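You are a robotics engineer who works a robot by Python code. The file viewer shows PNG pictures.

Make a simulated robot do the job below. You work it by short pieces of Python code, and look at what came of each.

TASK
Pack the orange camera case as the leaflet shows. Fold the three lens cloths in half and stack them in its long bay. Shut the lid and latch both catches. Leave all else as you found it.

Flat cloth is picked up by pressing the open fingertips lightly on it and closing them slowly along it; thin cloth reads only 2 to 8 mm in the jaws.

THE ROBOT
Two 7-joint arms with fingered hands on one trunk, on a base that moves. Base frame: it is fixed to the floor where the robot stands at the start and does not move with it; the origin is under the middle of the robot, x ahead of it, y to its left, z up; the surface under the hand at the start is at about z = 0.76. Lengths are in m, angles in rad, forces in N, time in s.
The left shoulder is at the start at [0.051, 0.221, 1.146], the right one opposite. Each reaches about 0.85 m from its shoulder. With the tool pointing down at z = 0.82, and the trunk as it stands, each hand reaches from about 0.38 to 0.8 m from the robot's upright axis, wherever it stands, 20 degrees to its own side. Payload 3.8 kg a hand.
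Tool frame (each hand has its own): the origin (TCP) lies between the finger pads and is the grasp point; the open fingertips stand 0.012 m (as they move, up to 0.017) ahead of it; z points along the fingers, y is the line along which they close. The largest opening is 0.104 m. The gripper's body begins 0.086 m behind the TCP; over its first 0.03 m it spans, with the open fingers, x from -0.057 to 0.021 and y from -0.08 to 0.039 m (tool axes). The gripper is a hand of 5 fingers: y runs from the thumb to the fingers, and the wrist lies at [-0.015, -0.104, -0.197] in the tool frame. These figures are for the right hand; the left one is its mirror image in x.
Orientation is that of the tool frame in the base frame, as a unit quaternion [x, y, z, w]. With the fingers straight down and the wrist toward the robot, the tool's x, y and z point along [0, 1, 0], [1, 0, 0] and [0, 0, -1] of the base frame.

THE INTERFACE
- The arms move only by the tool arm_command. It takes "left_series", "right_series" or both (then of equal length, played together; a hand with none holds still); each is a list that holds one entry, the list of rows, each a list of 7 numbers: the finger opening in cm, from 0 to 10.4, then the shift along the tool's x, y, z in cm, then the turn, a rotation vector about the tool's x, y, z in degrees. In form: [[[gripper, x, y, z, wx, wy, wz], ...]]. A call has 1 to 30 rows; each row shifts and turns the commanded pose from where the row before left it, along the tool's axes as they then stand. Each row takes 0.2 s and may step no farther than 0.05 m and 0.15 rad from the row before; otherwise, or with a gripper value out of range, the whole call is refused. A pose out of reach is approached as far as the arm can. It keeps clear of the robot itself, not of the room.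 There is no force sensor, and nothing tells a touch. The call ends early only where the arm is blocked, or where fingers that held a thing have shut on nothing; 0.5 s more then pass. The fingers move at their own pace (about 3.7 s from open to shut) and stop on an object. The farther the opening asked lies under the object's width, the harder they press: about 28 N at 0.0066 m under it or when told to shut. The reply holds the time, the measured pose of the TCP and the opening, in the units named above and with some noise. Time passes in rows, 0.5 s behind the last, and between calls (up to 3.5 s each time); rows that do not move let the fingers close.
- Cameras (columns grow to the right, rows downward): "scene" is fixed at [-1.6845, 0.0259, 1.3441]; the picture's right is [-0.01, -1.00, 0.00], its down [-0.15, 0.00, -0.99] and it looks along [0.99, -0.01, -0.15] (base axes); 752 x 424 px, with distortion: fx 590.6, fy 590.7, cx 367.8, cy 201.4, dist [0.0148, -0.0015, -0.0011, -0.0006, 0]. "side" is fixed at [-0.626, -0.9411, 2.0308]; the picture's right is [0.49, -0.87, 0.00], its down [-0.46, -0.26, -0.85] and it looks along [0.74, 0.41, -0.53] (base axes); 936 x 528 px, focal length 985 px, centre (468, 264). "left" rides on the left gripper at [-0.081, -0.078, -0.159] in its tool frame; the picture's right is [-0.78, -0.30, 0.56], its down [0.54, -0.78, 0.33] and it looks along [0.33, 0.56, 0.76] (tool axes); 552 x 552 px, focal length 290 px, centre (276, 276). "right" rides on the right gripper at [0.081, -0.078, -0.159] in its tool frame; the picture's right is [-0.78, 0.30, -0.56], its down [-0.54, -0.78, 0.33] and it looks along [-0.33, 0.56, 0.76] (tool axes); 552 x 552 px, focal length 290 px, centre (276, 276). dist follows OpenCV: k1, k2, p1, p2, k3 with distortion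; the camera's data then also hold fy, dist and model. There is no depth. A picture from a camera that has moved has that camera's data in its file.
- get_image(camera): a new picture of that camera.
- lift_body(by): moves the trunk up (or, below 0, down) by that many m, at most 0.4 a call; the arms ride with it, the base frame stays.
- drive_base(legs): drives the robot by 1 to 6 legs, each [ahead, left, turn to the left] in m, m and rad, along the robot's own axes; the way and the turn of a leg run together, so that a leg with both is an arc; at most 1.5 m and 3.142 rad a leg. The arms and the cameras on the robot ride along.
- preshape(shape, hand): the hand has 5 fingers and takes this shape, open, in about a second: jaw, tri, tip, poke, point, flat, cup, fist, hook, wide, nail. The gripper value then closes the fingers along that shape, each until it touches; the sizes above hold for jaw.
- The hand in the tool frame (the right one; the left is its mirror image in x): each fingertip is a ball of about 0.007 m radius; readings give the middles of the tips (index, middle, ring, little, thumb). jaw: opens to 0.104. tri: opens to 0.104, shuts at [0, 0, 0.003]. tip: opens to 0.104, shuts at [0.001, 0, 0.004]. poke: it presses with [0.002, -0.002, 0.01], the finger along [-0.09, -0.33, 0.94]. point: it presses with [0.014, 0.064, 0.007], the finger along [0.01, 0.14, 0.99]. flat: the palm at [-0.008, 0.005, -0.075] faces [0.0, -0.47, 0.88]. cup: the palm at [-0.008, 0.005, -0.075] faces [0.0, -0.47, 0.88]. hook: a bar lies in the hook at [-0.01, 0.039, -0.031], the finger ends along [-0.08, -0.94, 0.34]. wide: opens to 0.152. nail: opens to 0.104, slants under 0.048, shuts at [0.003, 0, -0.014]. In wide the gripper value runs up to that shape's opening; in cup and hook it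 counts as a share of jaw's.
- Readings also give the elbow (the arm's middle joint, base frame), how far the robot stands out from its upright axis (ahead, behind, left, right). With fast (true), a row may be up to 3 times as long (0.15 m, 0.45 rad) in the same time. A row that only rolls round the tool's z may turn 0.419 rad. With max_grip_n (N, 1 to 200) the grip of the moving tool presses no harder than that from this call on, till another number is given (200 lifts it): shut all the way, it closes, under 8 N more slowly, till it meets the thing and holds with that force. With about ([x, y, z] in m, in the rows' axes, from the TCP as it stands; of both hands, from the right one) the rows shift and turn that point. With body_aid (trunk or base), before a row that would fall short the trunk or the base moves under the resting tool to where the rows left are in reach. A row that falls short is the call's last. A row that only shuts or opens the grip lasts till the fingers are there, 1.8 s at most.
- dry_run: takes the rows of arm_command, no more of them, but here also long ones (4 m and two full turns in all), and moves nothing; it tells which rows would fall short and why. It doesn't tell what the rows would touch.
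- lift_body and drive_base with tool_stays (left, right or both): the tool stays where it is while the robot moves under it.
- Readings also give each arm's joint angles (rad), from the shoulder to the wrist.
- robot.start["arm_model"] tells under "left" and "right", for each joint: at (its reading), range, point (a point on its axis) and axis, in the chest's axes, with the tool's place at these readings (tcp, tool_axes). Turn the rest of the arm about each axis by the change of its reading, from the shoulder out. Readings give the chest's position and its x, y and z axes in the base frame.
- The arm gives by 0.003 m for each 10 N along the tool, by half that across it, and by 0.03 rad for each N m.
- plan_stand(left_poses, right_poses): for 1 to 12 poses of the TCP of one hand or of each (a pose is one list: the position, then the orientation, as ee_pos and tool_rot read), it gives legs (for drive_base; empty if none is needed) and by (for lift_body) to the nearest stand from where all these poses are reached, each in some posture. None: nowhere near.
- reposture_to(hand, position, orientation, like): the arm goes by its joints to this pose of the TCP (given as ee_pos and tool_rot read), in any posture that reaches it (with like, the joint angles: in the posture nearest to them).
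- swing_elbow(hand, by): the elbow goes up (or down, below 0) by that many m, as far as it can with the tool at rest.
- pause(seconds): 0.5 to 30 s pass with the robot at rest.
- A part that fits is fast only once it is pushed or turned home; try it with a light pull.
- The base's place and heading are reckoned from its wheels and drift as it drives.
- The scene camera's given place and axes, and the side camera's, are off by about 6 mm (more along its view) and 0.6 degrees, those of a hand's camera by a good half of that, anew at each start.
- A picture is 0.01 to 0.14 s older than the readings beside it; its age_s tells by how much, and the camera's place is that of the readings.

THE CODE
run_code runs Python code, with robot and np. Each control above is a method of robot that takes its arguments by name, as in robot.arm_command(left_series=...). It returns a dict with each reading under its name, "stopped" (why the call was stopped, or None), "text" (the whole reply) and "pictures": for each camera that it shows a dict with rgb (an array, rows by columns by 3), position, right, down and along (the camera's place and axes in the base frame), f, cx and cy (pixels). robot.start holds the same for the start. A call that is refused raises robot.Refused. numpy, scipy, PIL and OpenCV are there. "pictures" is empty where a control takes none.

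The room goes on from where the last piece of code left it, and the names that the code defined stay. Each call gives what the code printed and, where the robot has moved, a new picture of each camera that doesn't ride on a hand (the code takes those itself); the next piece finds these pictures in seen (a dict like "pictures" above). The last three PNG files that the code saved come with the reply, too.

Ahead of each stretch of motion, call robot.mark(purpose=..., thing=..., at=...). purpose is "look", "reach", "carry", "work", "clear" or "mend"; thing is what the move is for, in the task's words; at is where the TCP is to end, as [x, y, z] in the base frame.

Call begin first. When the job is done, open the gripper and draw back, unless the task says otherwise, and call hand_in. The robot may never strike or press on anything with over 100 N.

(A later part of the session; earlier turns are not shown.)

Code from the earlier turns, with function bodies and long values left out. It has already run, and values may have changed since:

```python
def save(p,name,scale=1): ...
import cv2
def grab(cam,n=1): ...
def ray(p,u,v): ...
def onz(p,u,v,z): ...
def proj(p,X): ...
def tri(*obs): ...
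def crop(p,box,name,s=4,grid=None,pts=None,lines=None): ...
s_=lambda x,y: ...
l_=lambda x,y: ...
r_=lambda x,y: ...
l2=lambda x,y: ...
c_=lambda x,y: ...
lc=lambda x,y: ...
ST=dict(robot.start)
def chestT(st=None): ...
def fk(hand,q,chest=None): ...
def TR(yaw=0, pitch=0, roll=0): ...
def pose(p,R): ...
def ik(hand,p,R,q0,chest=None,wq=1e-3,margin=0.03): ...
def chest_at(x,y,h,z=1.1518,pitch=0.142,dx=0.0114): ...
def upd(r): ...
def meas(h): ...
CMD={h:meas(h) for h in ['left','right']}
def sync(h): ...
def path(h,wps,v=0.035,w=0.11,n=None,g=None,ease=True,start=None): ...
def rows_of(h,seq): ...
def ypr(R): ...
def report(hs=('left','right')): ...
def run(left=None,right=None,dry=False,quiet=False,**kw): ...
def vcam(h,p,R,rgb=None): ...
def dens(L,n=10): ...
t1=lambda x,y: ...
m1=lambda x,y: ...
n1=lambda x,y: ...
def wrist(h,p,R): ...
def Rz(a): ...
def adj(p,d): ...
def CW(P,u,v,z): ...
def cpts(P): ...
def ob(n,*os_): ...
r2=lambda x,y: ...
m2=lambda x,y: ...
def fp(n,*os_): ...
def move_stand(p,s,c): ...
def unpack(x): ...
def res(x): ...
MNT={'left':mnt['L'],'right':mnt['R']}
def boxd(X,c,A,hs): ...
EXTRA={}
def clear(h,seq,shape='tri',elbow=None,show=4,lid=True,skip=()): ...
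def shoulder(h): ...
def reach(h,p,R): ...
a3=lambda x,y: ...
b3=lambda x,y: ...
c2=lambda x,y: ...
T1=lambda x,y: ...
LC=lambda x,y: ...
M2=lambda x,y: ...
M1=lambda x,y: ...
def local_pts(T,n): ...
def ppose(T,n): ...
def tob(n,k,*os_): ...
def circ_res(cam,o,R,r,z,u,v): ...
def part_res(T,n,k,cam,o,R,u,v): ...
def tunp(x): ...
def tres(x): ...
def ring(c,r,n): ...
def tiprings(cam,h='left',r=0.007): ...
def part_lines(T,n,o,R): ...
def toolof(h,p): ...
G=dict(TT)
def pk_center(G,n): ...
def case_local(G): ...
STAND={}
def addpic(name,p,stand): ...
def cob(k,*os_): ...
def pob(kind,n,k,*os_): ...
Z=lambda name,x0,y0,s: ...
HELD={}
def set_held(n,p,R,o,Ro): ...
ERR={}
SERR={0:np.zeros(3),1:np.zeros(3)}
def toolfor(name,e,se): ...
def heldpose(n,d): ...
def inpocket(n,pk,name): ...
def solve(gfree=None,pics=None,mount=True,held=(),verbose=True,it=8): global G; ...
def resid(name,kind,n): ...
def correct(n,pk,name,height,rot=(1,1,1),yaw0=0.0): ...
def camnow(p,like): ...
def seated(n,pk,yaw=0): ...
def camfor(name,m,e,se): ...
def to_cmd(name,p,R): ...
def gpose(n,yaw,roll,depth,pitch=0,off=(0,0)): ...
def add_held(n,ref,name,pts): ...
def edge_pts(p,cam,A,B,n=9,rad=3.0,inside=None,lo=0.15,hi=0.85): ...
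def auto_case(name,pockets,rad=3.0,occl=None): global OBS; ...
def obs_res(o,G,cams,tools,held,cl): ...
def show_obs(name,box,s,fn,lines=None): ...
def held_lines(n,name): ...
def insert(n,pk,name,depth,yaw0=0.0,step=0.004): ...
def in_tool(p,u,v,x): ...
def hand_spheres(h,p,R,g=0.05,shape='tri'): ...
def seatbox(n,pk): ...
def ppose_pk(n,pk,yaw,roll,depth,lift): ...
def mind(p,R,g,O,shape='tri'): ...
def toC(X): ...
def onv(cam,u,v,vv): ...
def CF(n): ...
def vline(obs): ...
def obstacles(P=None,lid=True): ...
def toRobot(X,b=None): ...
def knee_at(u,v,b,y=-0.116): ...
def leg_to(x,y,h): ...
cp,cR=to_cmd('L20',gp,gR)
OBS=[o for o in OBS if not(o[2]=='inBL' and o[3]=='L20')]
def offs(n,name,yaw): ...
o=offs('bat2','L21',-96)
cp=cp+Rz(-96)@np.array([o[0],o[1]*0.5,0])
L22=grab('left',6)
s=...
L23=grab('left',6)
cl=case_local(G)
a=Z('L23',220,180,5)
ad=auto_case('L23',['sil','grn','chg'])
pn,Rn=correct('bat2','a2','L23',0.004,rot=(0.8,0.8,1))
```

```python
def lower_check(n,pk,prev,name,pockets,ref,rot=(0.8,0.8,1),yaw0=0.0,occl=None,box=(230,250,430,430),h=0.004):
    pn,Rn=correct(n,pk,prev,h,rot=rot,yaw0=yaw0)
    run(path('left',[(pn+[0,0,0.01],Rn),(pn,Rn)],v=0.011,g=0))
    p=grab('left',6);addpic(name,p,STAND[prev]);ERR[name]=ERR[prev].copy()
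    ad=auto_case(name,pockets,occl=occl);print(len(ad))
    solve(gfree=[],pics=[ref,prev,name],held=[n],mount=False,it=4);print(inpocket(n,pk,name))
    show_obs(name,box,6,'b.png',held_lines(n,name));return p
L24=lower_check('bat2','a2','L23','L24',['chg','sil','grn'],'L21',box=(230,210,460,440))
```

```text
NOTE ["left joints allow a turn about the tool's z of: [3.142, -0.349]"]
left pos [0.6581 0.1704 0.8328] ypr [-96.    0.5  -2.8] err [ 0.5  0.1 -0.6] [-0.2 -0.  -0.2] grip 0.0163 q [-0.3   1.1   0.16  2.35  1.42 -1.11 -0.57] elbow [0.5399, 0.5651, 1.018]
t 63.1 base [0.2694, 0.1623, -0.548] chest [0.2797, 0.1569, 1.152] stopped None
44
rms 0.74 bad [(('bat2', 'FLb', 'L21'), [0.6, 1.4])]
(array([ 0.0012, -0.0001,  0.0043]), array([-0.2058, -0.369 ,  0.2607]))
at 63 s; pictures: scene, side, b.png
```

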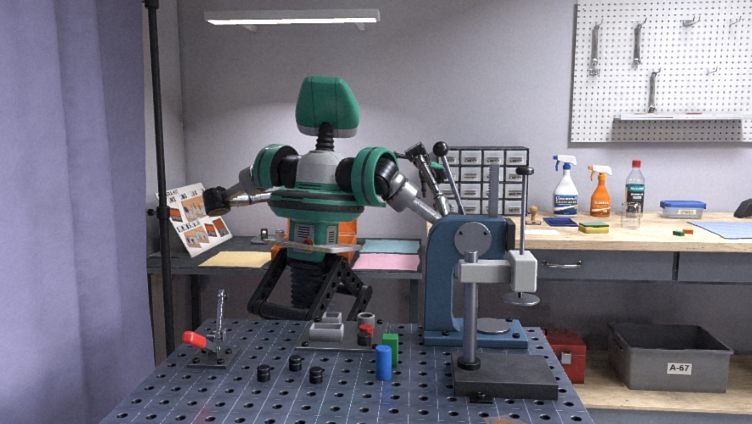

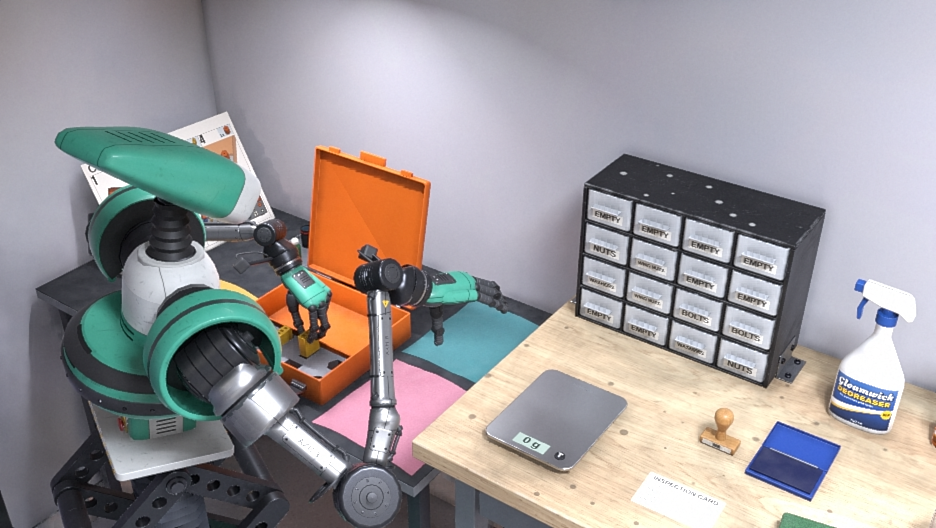

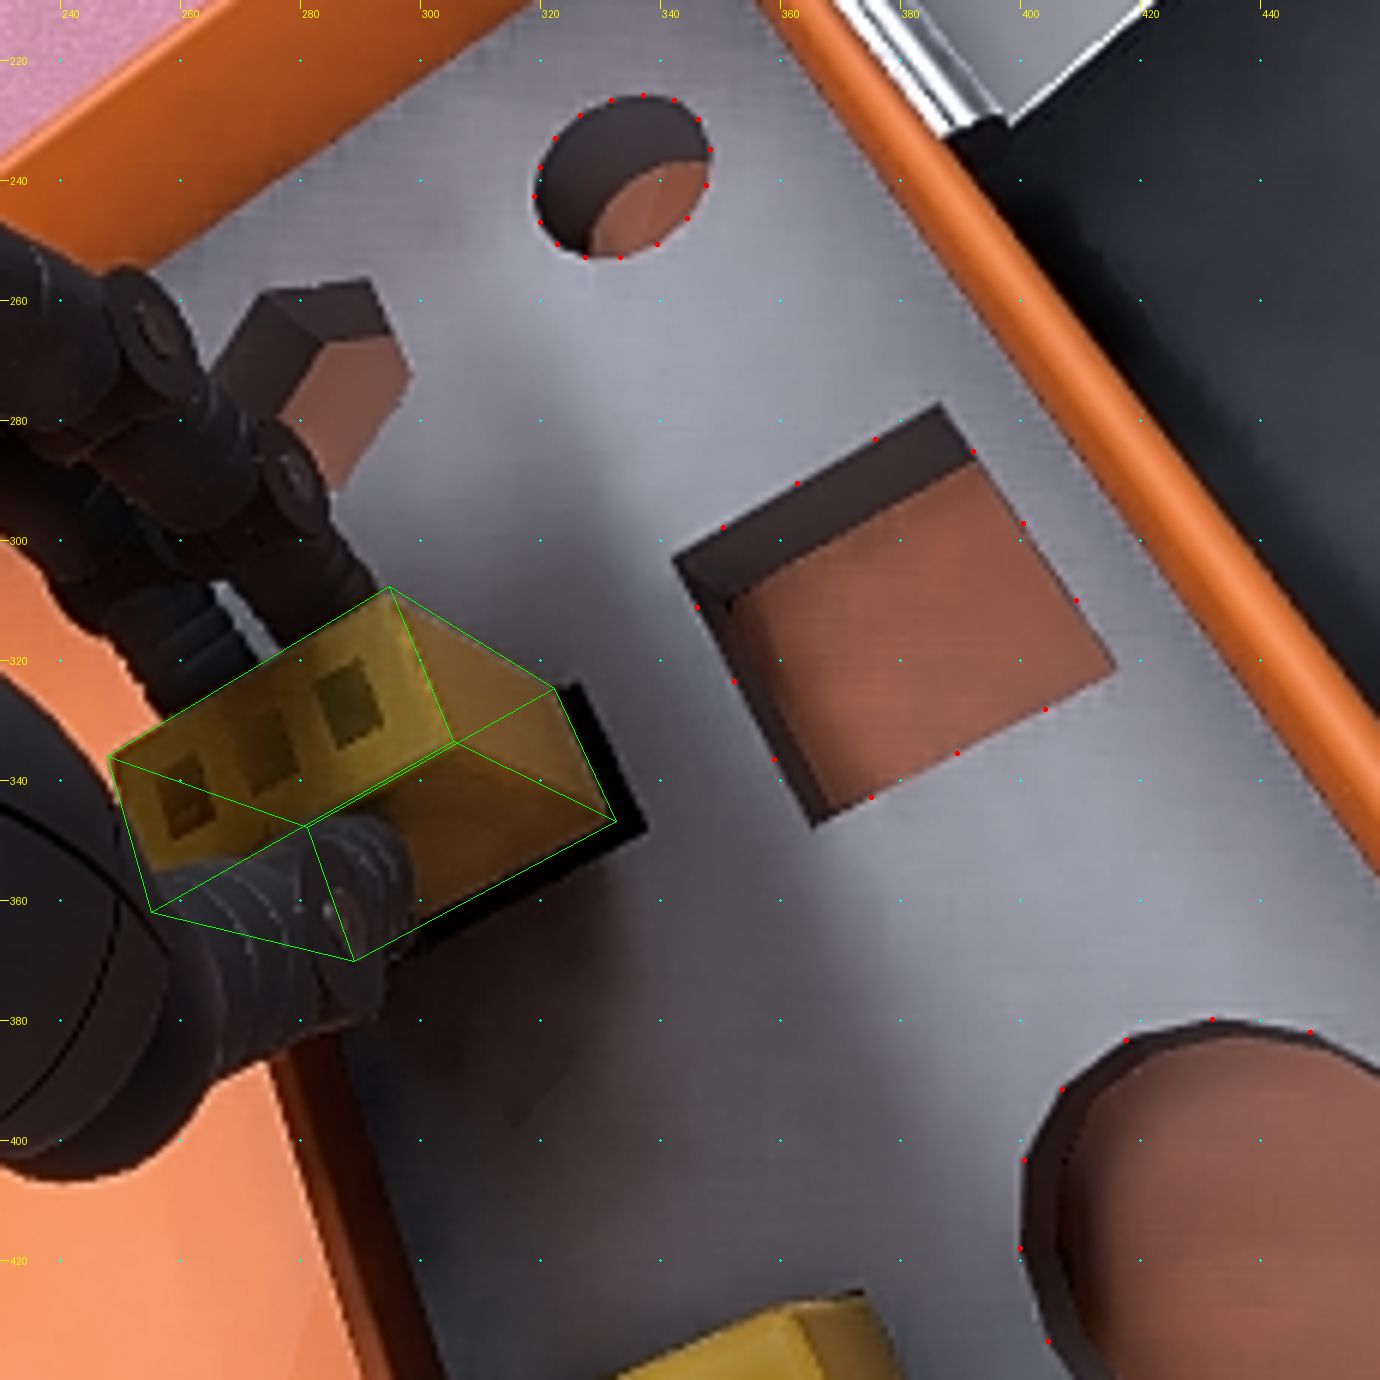

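```python
def same(pa,pb,box=(262,315,292,345)):
    A=pa['rgb'][box[1]-4:box[3]+4,box[0]-4:box[2]+4].astype(np.float32).mean(2);B=pb['rgb'][box[1]:box[3],box[0]:box[2]].astype(np.float32).mean(2)
    r=cv2.matchTemplate(A,B,cv2.TM_CCOEFF_NORMED);i=np.unravel_index(r.argmax(),r.shape);return (int(i[1])-4,int(i[0])-4,round(float(r.max()),2))
def release(thing,g,gafter,up=0.05,side=(0,0,0)):
    p,R=CMD['left'];robot.mark(purpose='clear',thing=thing,at=(p+[0,0,up]).tolist());side=np.array(side)
    run([(p+side,R,g),(p+side+[0,0,0.003],R,g),(p+side+[0,0,0.02],R,g),(p+side+[0.002,0.003,up],R,gafter)]);return grab('left',4)
e=insert('bat2','a2','L24',0.019);L25=grab('left',3);sm=same(L24,L25);print(e,sm)
crop(L25,(230,260,400,420),'a.png',6,grid=20)
if e<0.0015 and max(abs(sm[0]),abs(sm[1]))<=2:
    L26=release('second yellow battery',2.7,3.6)
    crop(camnow(L26,'L24'),(230,260,430,440),'b.png',6,grid=20,lines=seated('bat2','a2')[:1])
```

```text
NOTE ["left joints allow a turn about the tool's z of: [3.142, -0.524]"]
left pos [0.6558 0.1703 0.8095] ypr [-95.8   0.4  -2.9] err [-0.6 -0.2 -0.6] [-0.1 -0.  -0.3] grip 0.016 q [-0.3   1.08  0.09  2.32  1.38 -1.06 -0.6 ] elbow [0.535, 0.563, 1.012]
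t 64.8 base [0.2694, 0.1624, -0.548] chest [0.2797, 0.1571, 1.152] stopped None
-0.0005979308148310603 (0, 0, 0.89)
NOTE ["left joints allow a turn about the tool's z of: [3.142, -0.349]"]
left pos [0.6584 0.1735 0.8601] ypr [-95.8   0.5  -2.7] err [-0.  0.  0.] [-0.2  0.1 -0.3] grip 0.035 q [-0.32  1.11  0.26  2.39  1.48 -1.16 -0.54] elbow [0.5409, 0.5669, 1.0229]
t 66.9 base [0.2694, 0.1623, -0.548] chest [0.2795, 0.157, 1.152] stopped None
at 67 s; pictures: scene, side, a.png, b.png
```

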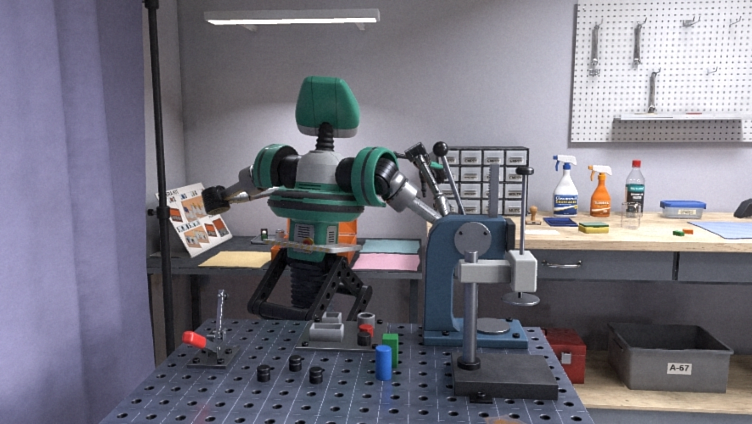

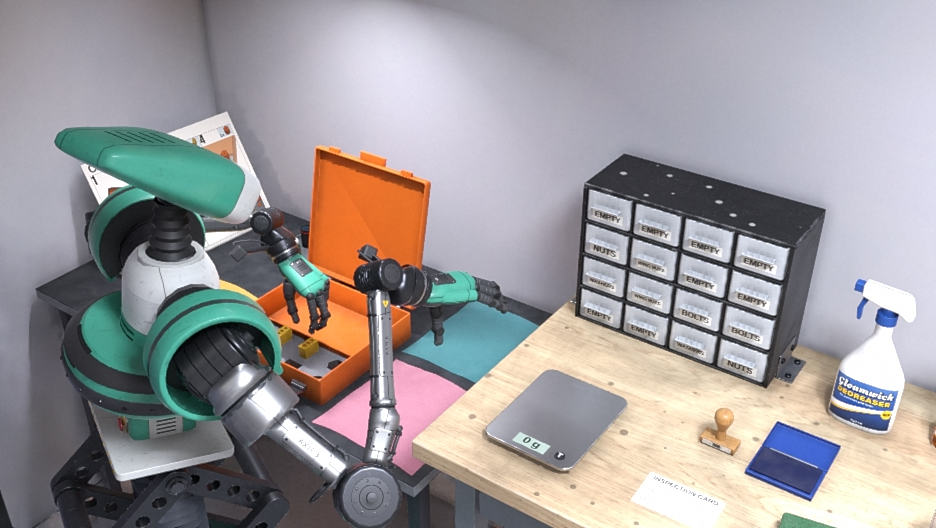

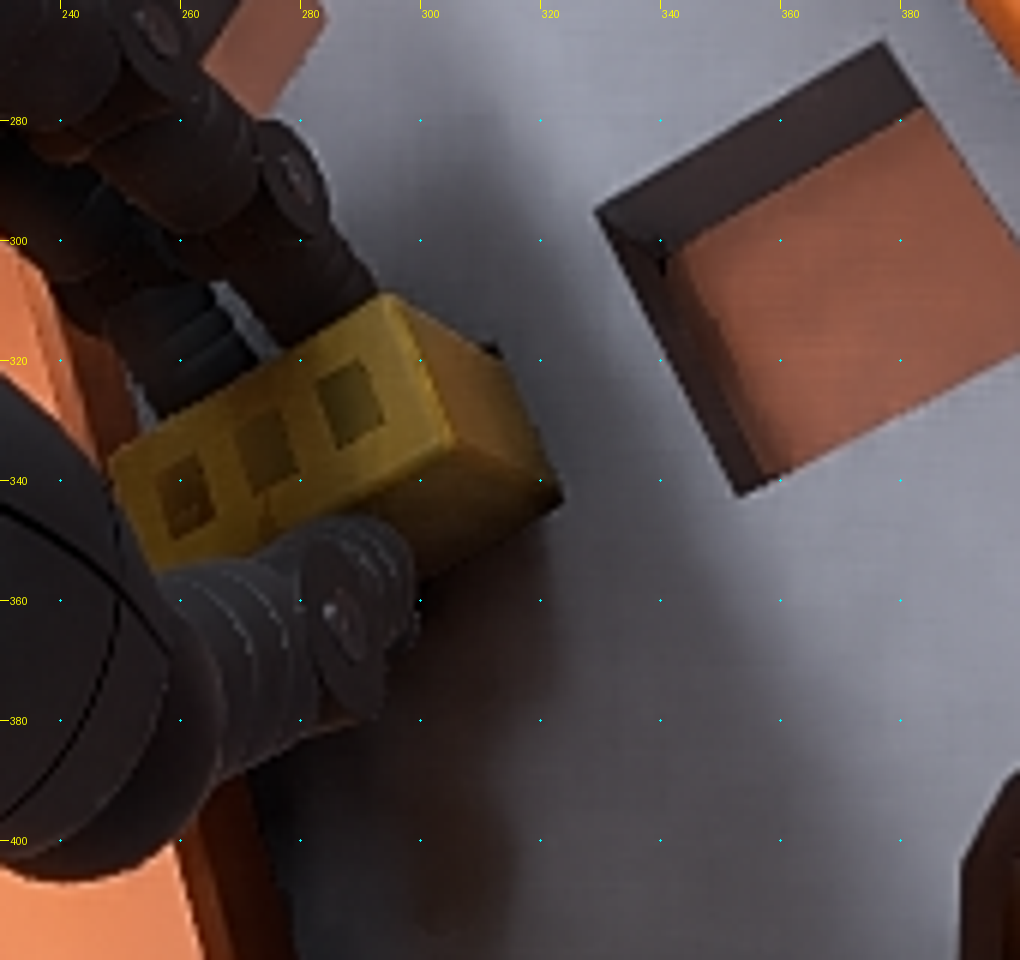

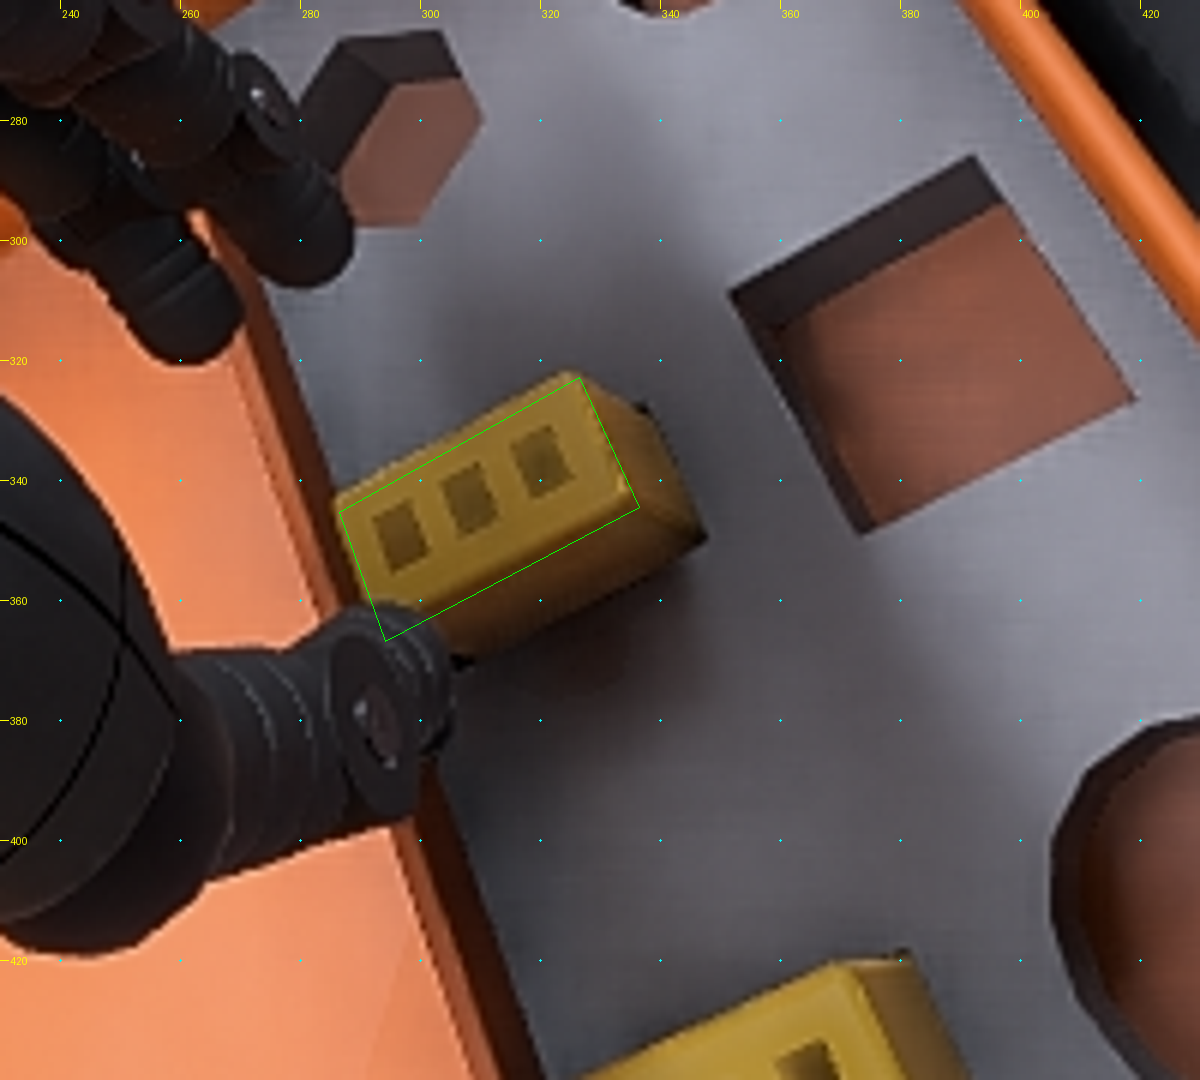

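```python
EXTRA['bat2']=seatbox('bat2','a2')
for yaw in [-180,-120]:
    p,R=ppose_pk('hex','hex',yaw,0,0.007,0.05);p2,_=ppose_pk('hex','hex',yaw,0,0.007,0.011)
    s=path('left',[(p,R),(p2,R)],g=3.3);print(yaw,reach('left',p,R));run(s,dry=True)
    q,e=ik('left',p2,R,np.array(ST['left_joint angles']));print(q.round(2),e,fk('left',q)[2][3]);clear('left',s[-1:],elbow=fk('left',q)[2][3])
gh,Rh=gpose('hex',G['hex_a']-60,0,0.0075);cp,cR=to_cmd('L21',gh,Rh);print(cp,reach('left',cp,cR))
s=path('left',[((0.70,0.24,0.875),TR(-96,0,-2)),((0.79,0.37,0.878),cR),((0.90,0.425,0.87),cR),((0.975,0.385,0.85),cR),(cp+[0.001,0.015,0.035],cR)],v=0.04,g=4.3)
clear('left',s+[(cp,cR,4.3)],elbow=(0.68,0.42,1.04));run(s+[(cp,cR,4.3)],dry=True)
```

```text
-180 0.422
DRY 17 rows: every row is in reach
[ 0.72  0.62 -0.74  1.8   1.5  -1.98 -1.73] 1.9518085194286808e-05 [0.6394 0.3765 0.9497]
clear: [('div', np.float64(0.002), 'thumb', 0), ('wR', np.float64(0.019), 'finger', 0), ('wF', np.float64(0.042), 'finger', 0), ('bat2', np.float64(0.049), 'finger', 0)]
-120 0.344
DRY 8 rows: every row is in reach
[-1.11  2.09  0.75  2.11  2.1  -0.59 -1.11] 1.992755319074651e-05 [0.6912 0.4514 1.1771]
clear: [('wR', np.float64(-0.002), 'finger', 0), ('div', np.float64(0.011), 'thumb', 0), ('bat2', np.float64(0.031), 'thumb', 0), ('wF', np.float64(0.052), 'finger', 0)]
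[0.9869 0.2941 0.7973] 0.612
clear: [('lid', np.float64(0.029), 'cam', 15), ('bat2', np.float64(0.046), 'finger', 0), ('bat1', np.float64(0.048), 'thumb', 0), ('wL', np.float64(0.048), 'thumb', 4)]
DRY 16 rows: every row is in reach
at 67 s; pictures: scene, side
```

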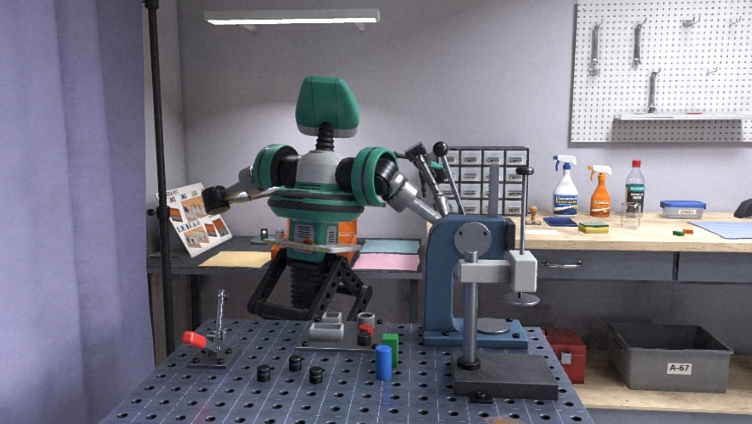

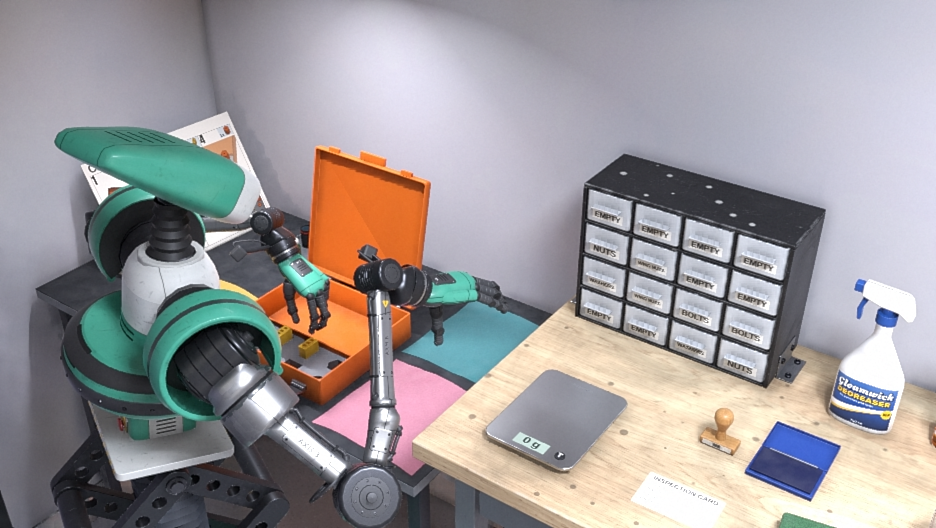

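```python
robot.mark(purpose='reach',thing='orange hexagonal part',at=gh.tolist())
run(s);L27=grab('left',6);addpic('L27',L27,2);ERR['L27']=ERR['L21'].copy()
def crop_gamma(cam,box,fn,s,gam=0.7,**kw):
    c=dict(cam);c['rgb']=(255*(cam['rgb']/255.)**gam).astype(np.uint8);return crop(c,box,fn,s,**kw)
crop_gamma(CF('L27'),(200,250,400,450),'a.png',7,grid=20,pts=[ppose(G,'hex')[0]+ppose(G,'hex')[1]@v for v in local_pts(G,'hex').values()])
crop(CF('L27'),(0,0,552,552),'b.png',2,grid=40,lines=sum([part_lines(G,n,*ppose(G,n)) for n in ['sil','blk','grn','chg']],[]))
```

```text
NOTE ["left joints allow a turn about the tool's z of: [0.175, -3.84]"]
left pos [0.9879 0.3086 0.8306] ypr [-98.3   0.5   0. ] err [-0.  -0.5 -1.7] [-0.1 -0.3 -0. ] grip 0.0415 q [ 1.06  0.86 -0.42  0.64  1.49 -1.61 -1.62] elbow [0.689, 0.4161, 1.046]
t 70.7 base [0.2695, 0.1623, -0.548] chest [0.2798, 0.1569, 1.1515] stopped None
at 71 s; pictures: scene, side, a.png, b.png
```

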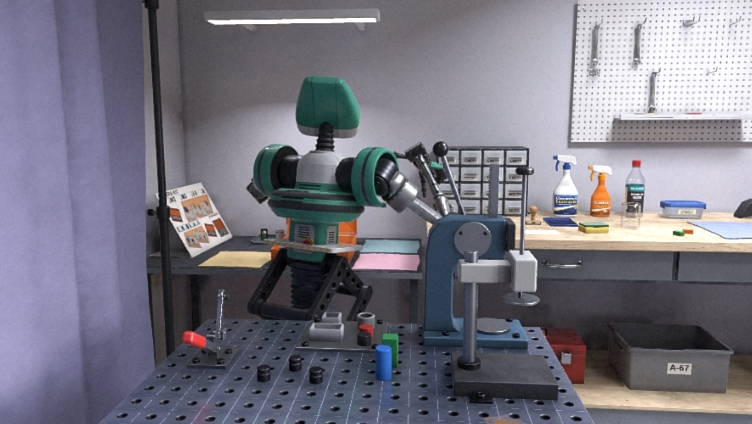

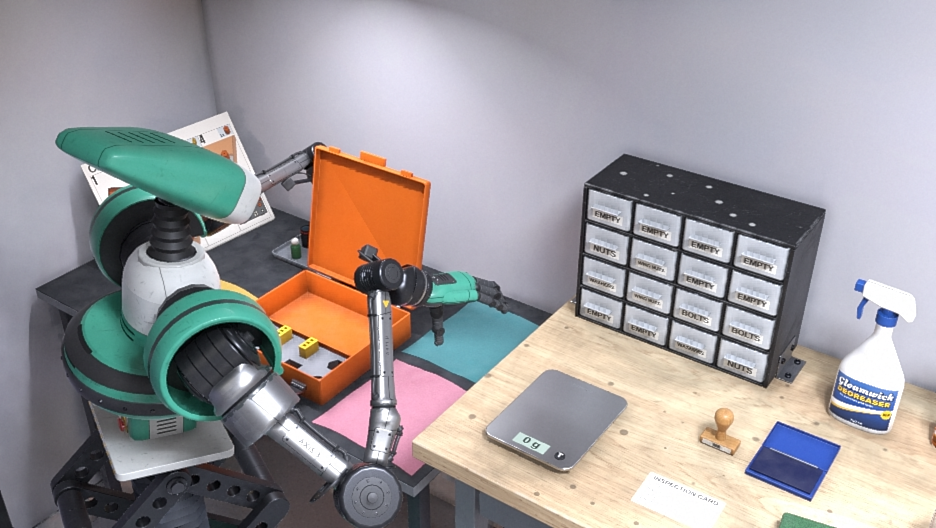

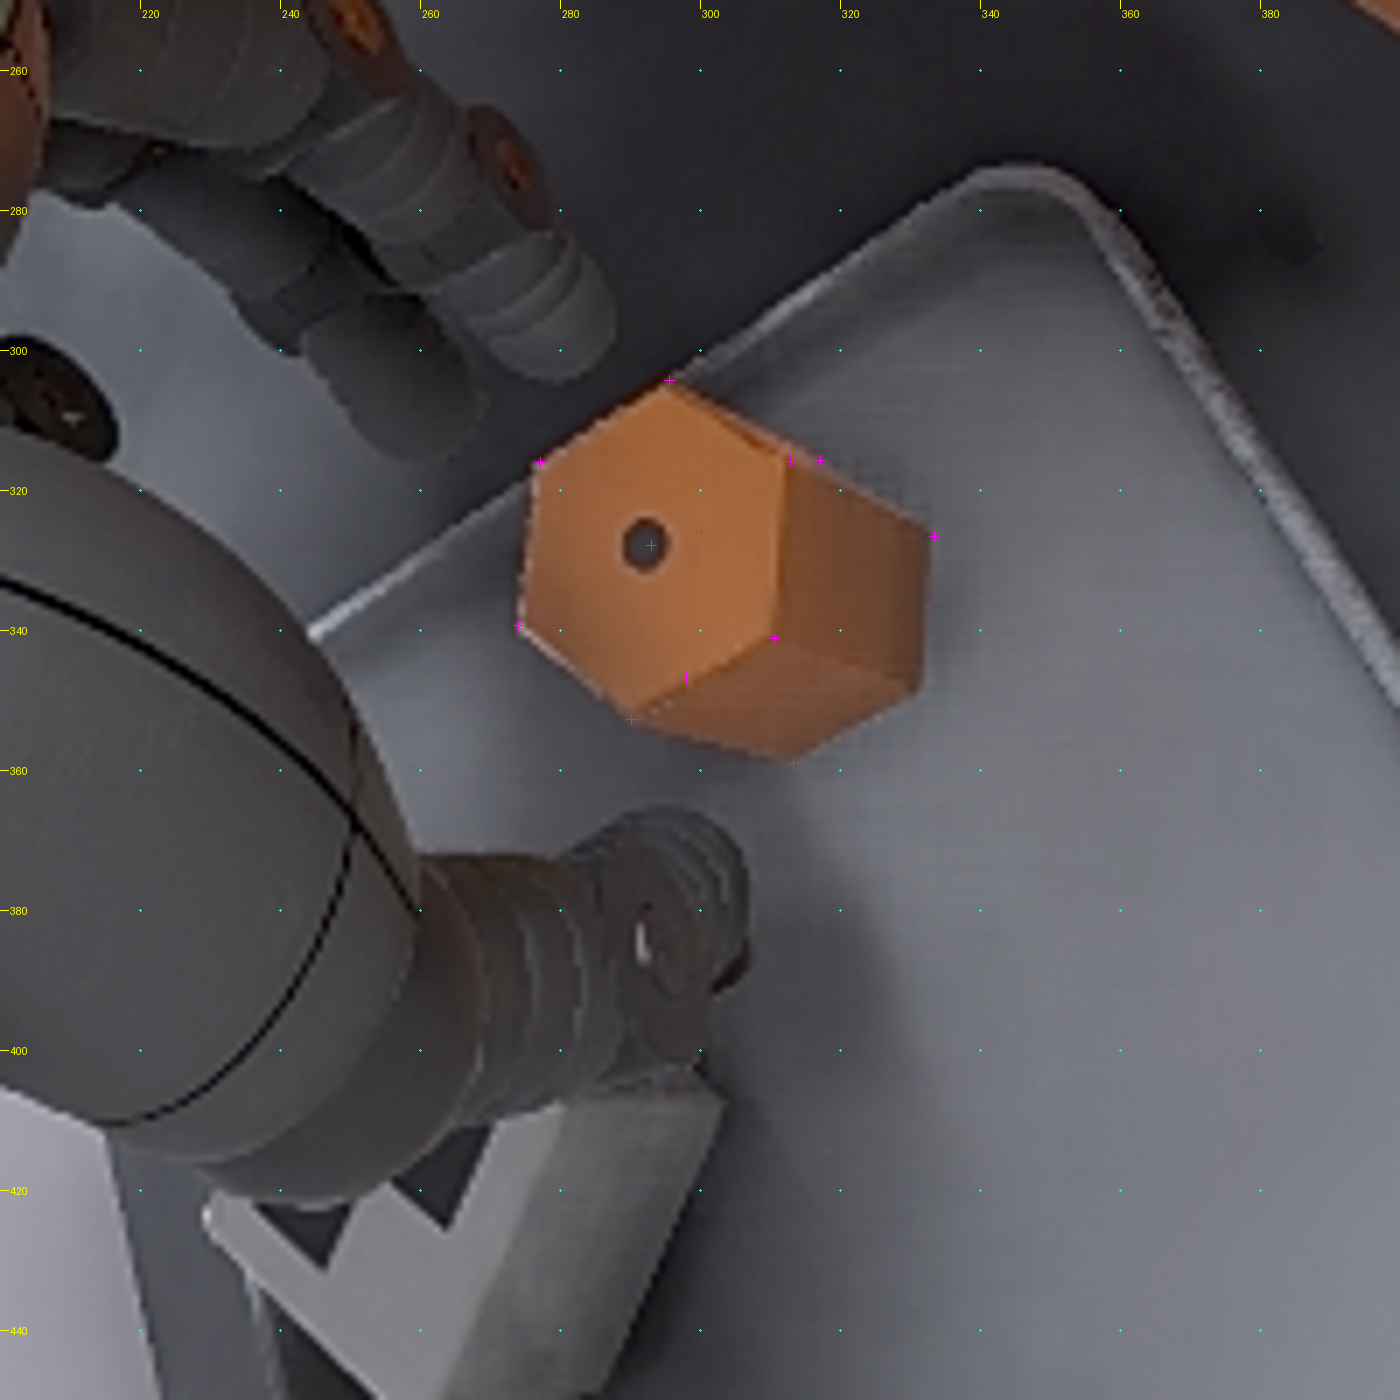

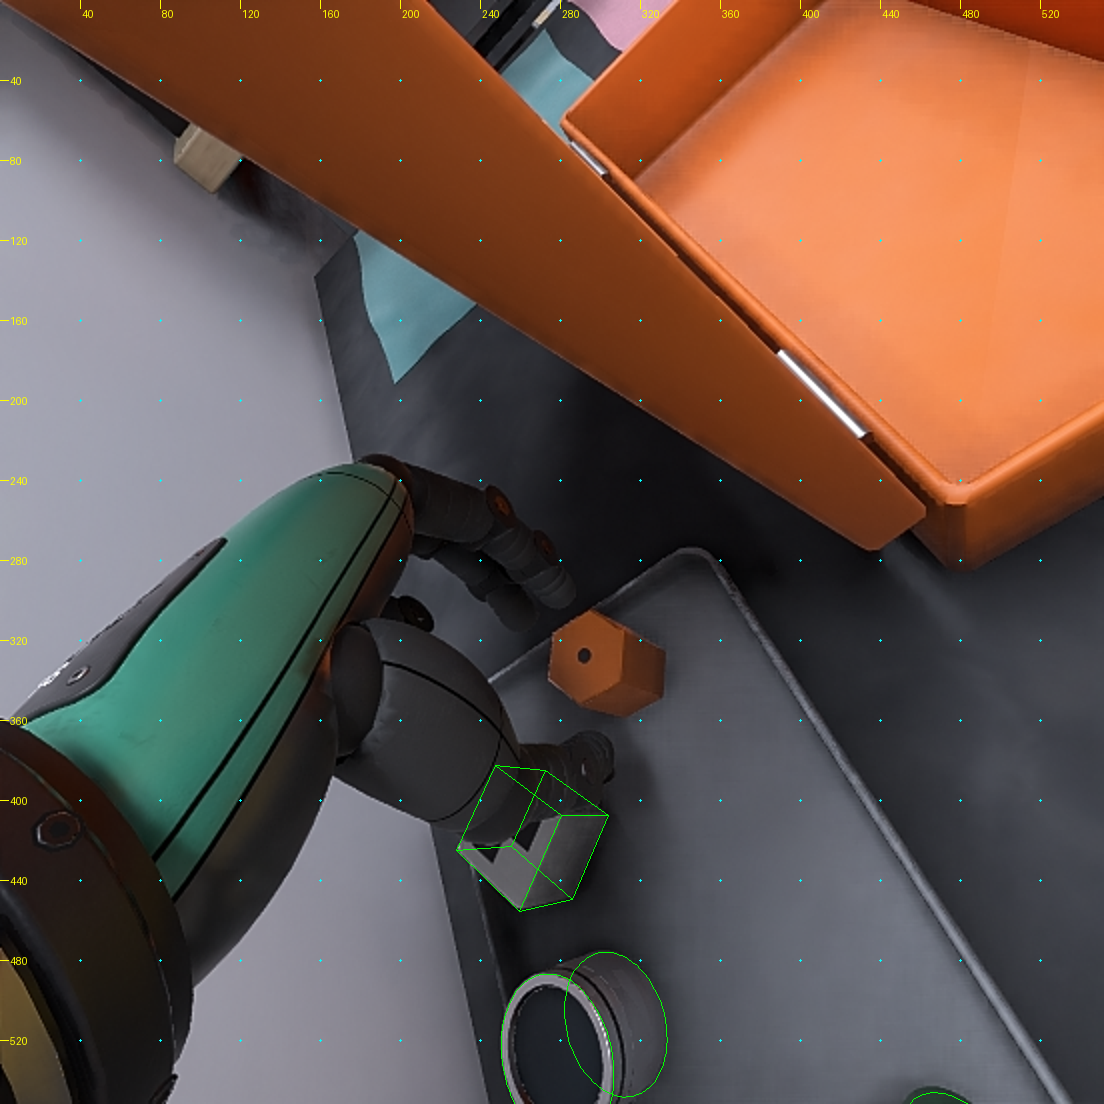

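```python
def near_tray(n,a,pts):
    name=a(0,0)[0];cam=CF(name);o,R=ppose(G,n);pr={k:proj(cam,o+R@v) for k,v in local_pts(G,n).items()};out={}
    for p in pts:
        _,u,v=a(*p);k=min(pr,key=lambda k:np.hypot(*(pr[k]-[u,v])));OBS.append(('tray',n,k,name,u,v));out[k]=(u,v)
    return out
a=Z('L27',200,250,7)
print(near_tray('hex',a,[(665,380),(534,462),(514,628),(629,715),(774,634),(786,460),(645,545),(932,534),(919,685),(789,762)]).keys())
near_tray('chg',a,[(200,1213),(727,1101)]);near_tray('chg',Z('L27',0,0,2),[(520,911),(572,899)])
solve(gfree=['hex_x','hex_y','hex_a','hex_r','hex_h'],pics=['L3','L4','L5','L20','L21','L27'],mount=False,it=4)
def cmd_for(name,p,R):
    tp,tR=toolfor(name,ERR[name],SERR);cp,cR=CMD['left'];Q=cR@tR.T
    return cp+Q@(np.array(p)-tp),Q@R
gh,Rh=gpose('hex',G['hex_a']-60,0,0.0075);cp,cR=cmd_for('L27',gh,Rh);print(cp,ypr(cR),reach('left',cp,cR))
s=path('left',[(cp+[0,0.001,0.015],cR),(cp,cR)],v=0.014,g=4.3)
clear('left',s)
if run(s,dry=True):
    run(s);L28=grab('left',6);addpic('L28',L28,2);ERR['L28']=ERR['L27'].copy()
    crop_gamma(CF('L28'),(220,260,380,410),'a.png',8,grid=20,pts=[ppose(G,'hex')[0]+ppose(G,'hex')[1]@v for v in local_pts(G,'hex').values()]);print(offs('hex','L28',-98))
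```

```text
dict_keys(['v4', 'v5', 'v0', 'v1', 'v2', 'v3', 'c', 'v3b', 'v2b', 'v1b'])
rms 1.11 bad [(('blue', 'FR', 'L4'), [-0.5, -1.6]), (('bat2', 'FLb', 'L20'), [0.3, 1.0]), (('bat2', 'FLb', 'L21'), [0.7, 1.4]), (('chg', 'BL', 'L27'), [-0.2, 1.9])]
[0.9885 0.2951 0.7979] [-97.7792   0.2599   0.5738] 0.611
clear: [('lid', np.float64(0.029), 'cam', 4), ('wall', np.float64(0.058), 'wrist', 1), ('wB', np.float64(0.106), 'finger', 4), ('wL', np.float64(0.114), 'thumb', 4)]
DRY 5 rows: every row is in reach
NOTE ["left joints allow a turn about the tool's z of: [0.0, -3.665]"]
left pos [0.9878 0.2939 0.7962] ypr [-97.8   0.5   0.4] err [-0.7 -1.2 -1.7] [-0.3 -0.2  0. ] grip 0.0415 q [ 1.04  0.8  -0.42  0.58  1.47 -1.54 -1.66] elbow [0.689, 0.403, 1.0347]
t 72.0 base [0.2694, 0.1624, -0.548] chest [0.2799, 0.1569, 1.1515] stopped None
[-0.001   0.0002  0.0072]
at 72 s; pictures: scene, side, a.png
```

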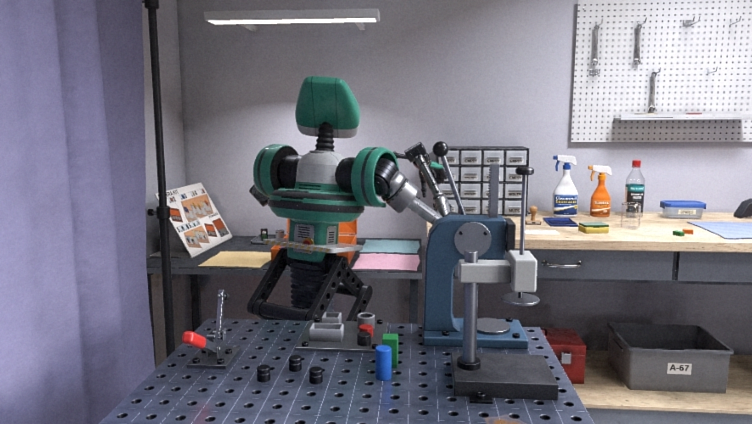

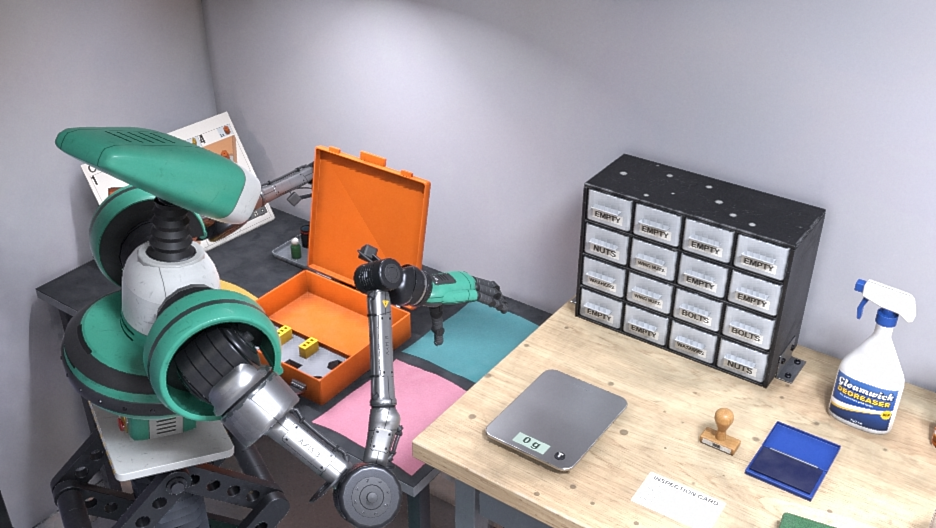

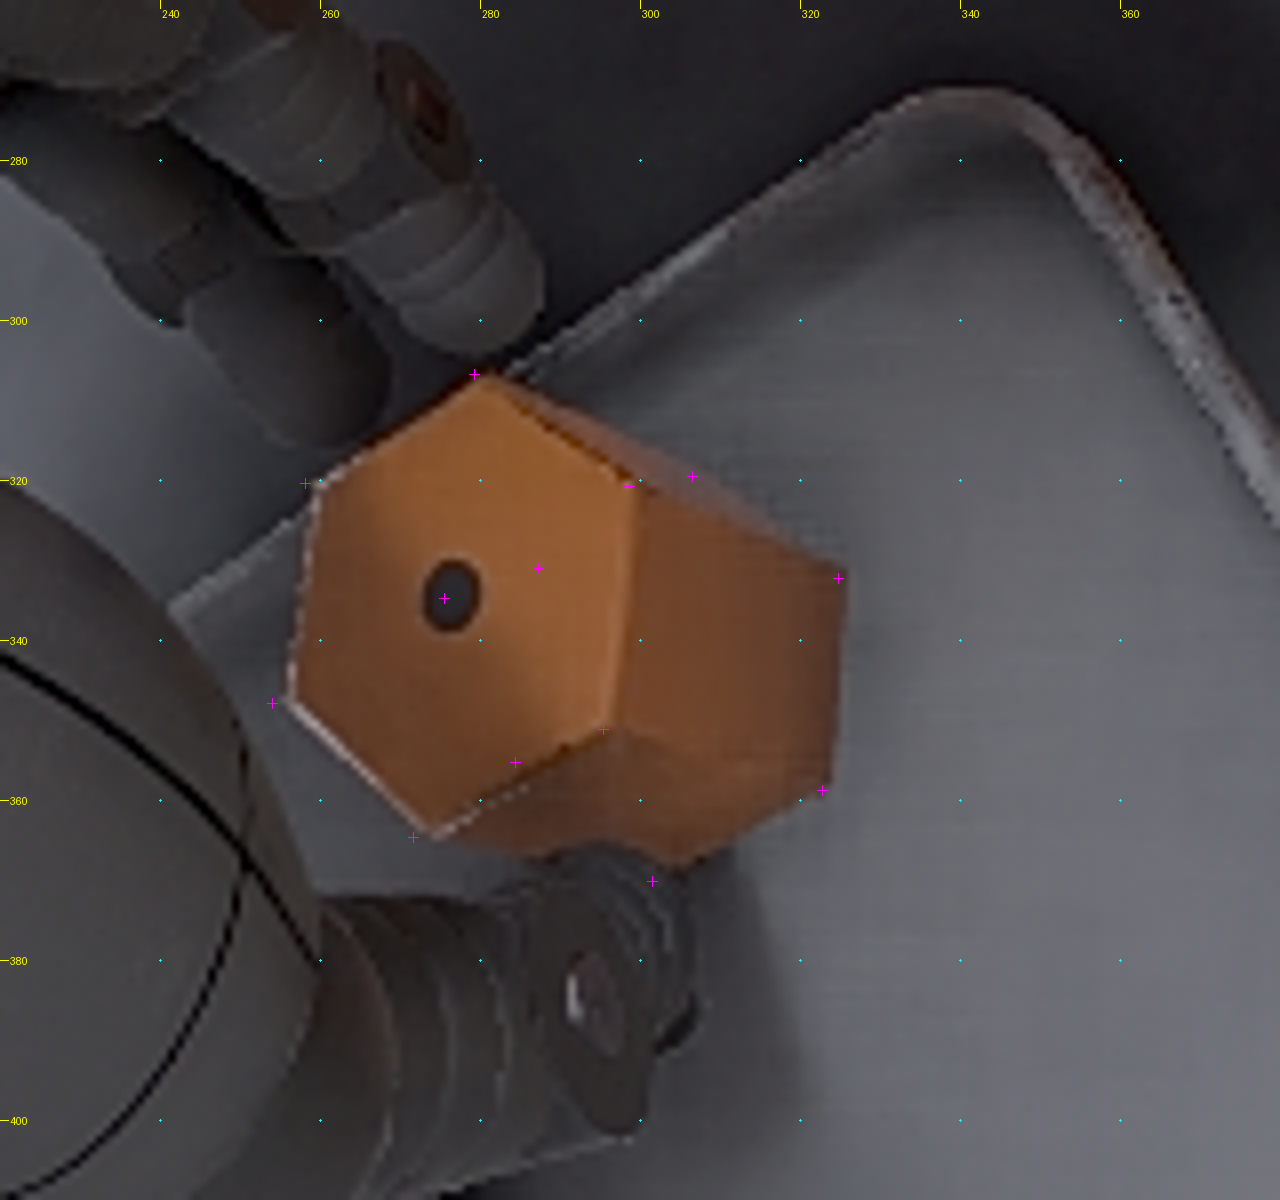

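```python
a=Z('L28',220,260,8)
near_tray('hex',a,[(486,371),(313,483),(283,703),(430,840),(612,727),(640,484),(452,596),(850,570),(832,783),(674,874)])
cp=cp+Rz(-98)@np.array([-0.0007,-0.0004,0])
run([(cp,cR,4.3),(cp,cR,0),(cp,cR,0)],max_grip_n=10);print(ST['left_fingertips'])
L29=grab('left',6);crop_gamma(L29,(220,260,380,410),'a.png',8,grid=20)
if 0.026<ST['left_grip_width']<0.036:
    pk_,Rp=ppose_pk('hex','hex',-180,0,0.007,0.055);pk_=pk_+[0.003,0.002,0.002]
    robot.mark(purpose='carry',thing='orange hexagonal part',at=pk_.tolist())
    s=path('left',[(cp+[0.001,0.008,0.025],cR),((0.975,0.38,0.86),cR),((0.895,0.425,0.872),cR),((0.79,0.375,0.876),TR(-102)),((0.70,0.24,0.876),TR(-135)),(pk_+[0.008,0.02,0.012],TR(-180)),(pk_,Rp)],v=0.04,w=0.13,g=0)
    clear('left',[(a_,b_,3) for a_,b_,_ in s])
    if run(s,dry=True):
        run(s);L30=grab('left',6);addpic('L30',L30,2);ERR['L30']=ERR['L24'].copy();cl=case_local(G)
        crop_gamma(CF('L30'),(200,170,500,470),'b.png',5,0.8,grid=20,pts=[CW(G,*cl[k]) for k in cl if k[:2] in('a2','ch','he') and k[-1]!='b'])
```

```text
NOTE ["left joints allow a turn about the tool's z of: [0.0, -3.665]"]
left pos [0.9882 0.2955 0.7958] ypr [-97.7   0.5   0.4] err [-0.  -0.3 -2.1] [-0.3 -0.2 -0.1] grip 0.0282 q [ 1.04  0.8  -0.42  0.58  1.47 -1.54 -1.66] elbow [0.689, 0.403, 1.0362]
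t 73.7 base [0.2694, 0.1624, -0.548] chest [0.28, 0.1569, 1.1515] stopped None
[[-0.0085, 0.0203, 0.0037], [0.0091, 0.0208, 0.0054], [0.0255, -0.007, -0.061], [0.0357, -0.0074, -0.0675], [0.0001, -0.0217, 0.0031]]
clear: [('lid', np.float64(0.034), 'knuckle', 3), ('wR', np.float64(0.036), 'finger', 20), ('wL', np.float64(0.046), 'finger', 8), ('div', np.float64(0.047), 'thumb', 20)]
DRY 21 rows: every row is in reach
NOTE ["left joints allow a turn about the tool's z of: [1.745, -1.92]"]
left pos [0.6476 0.0975 0.8531] ypr [174.2   0.2  -0.2] err [-0.5 -0.5 -0.7] [-0.2 -0.2 -0.1] grip 0.0286 q [ 1.02  0.78 -1.01  1.85  1.78 -1.83 -1.66] elbow [0.682, 0.392, 1.0138]
t 78.3 base [0.2694, 0.1623, -0.548] chest [0.28, 0.1566, 1.151] stopped None
at 78 s; pictures: scene, side, a.png, b.png
```

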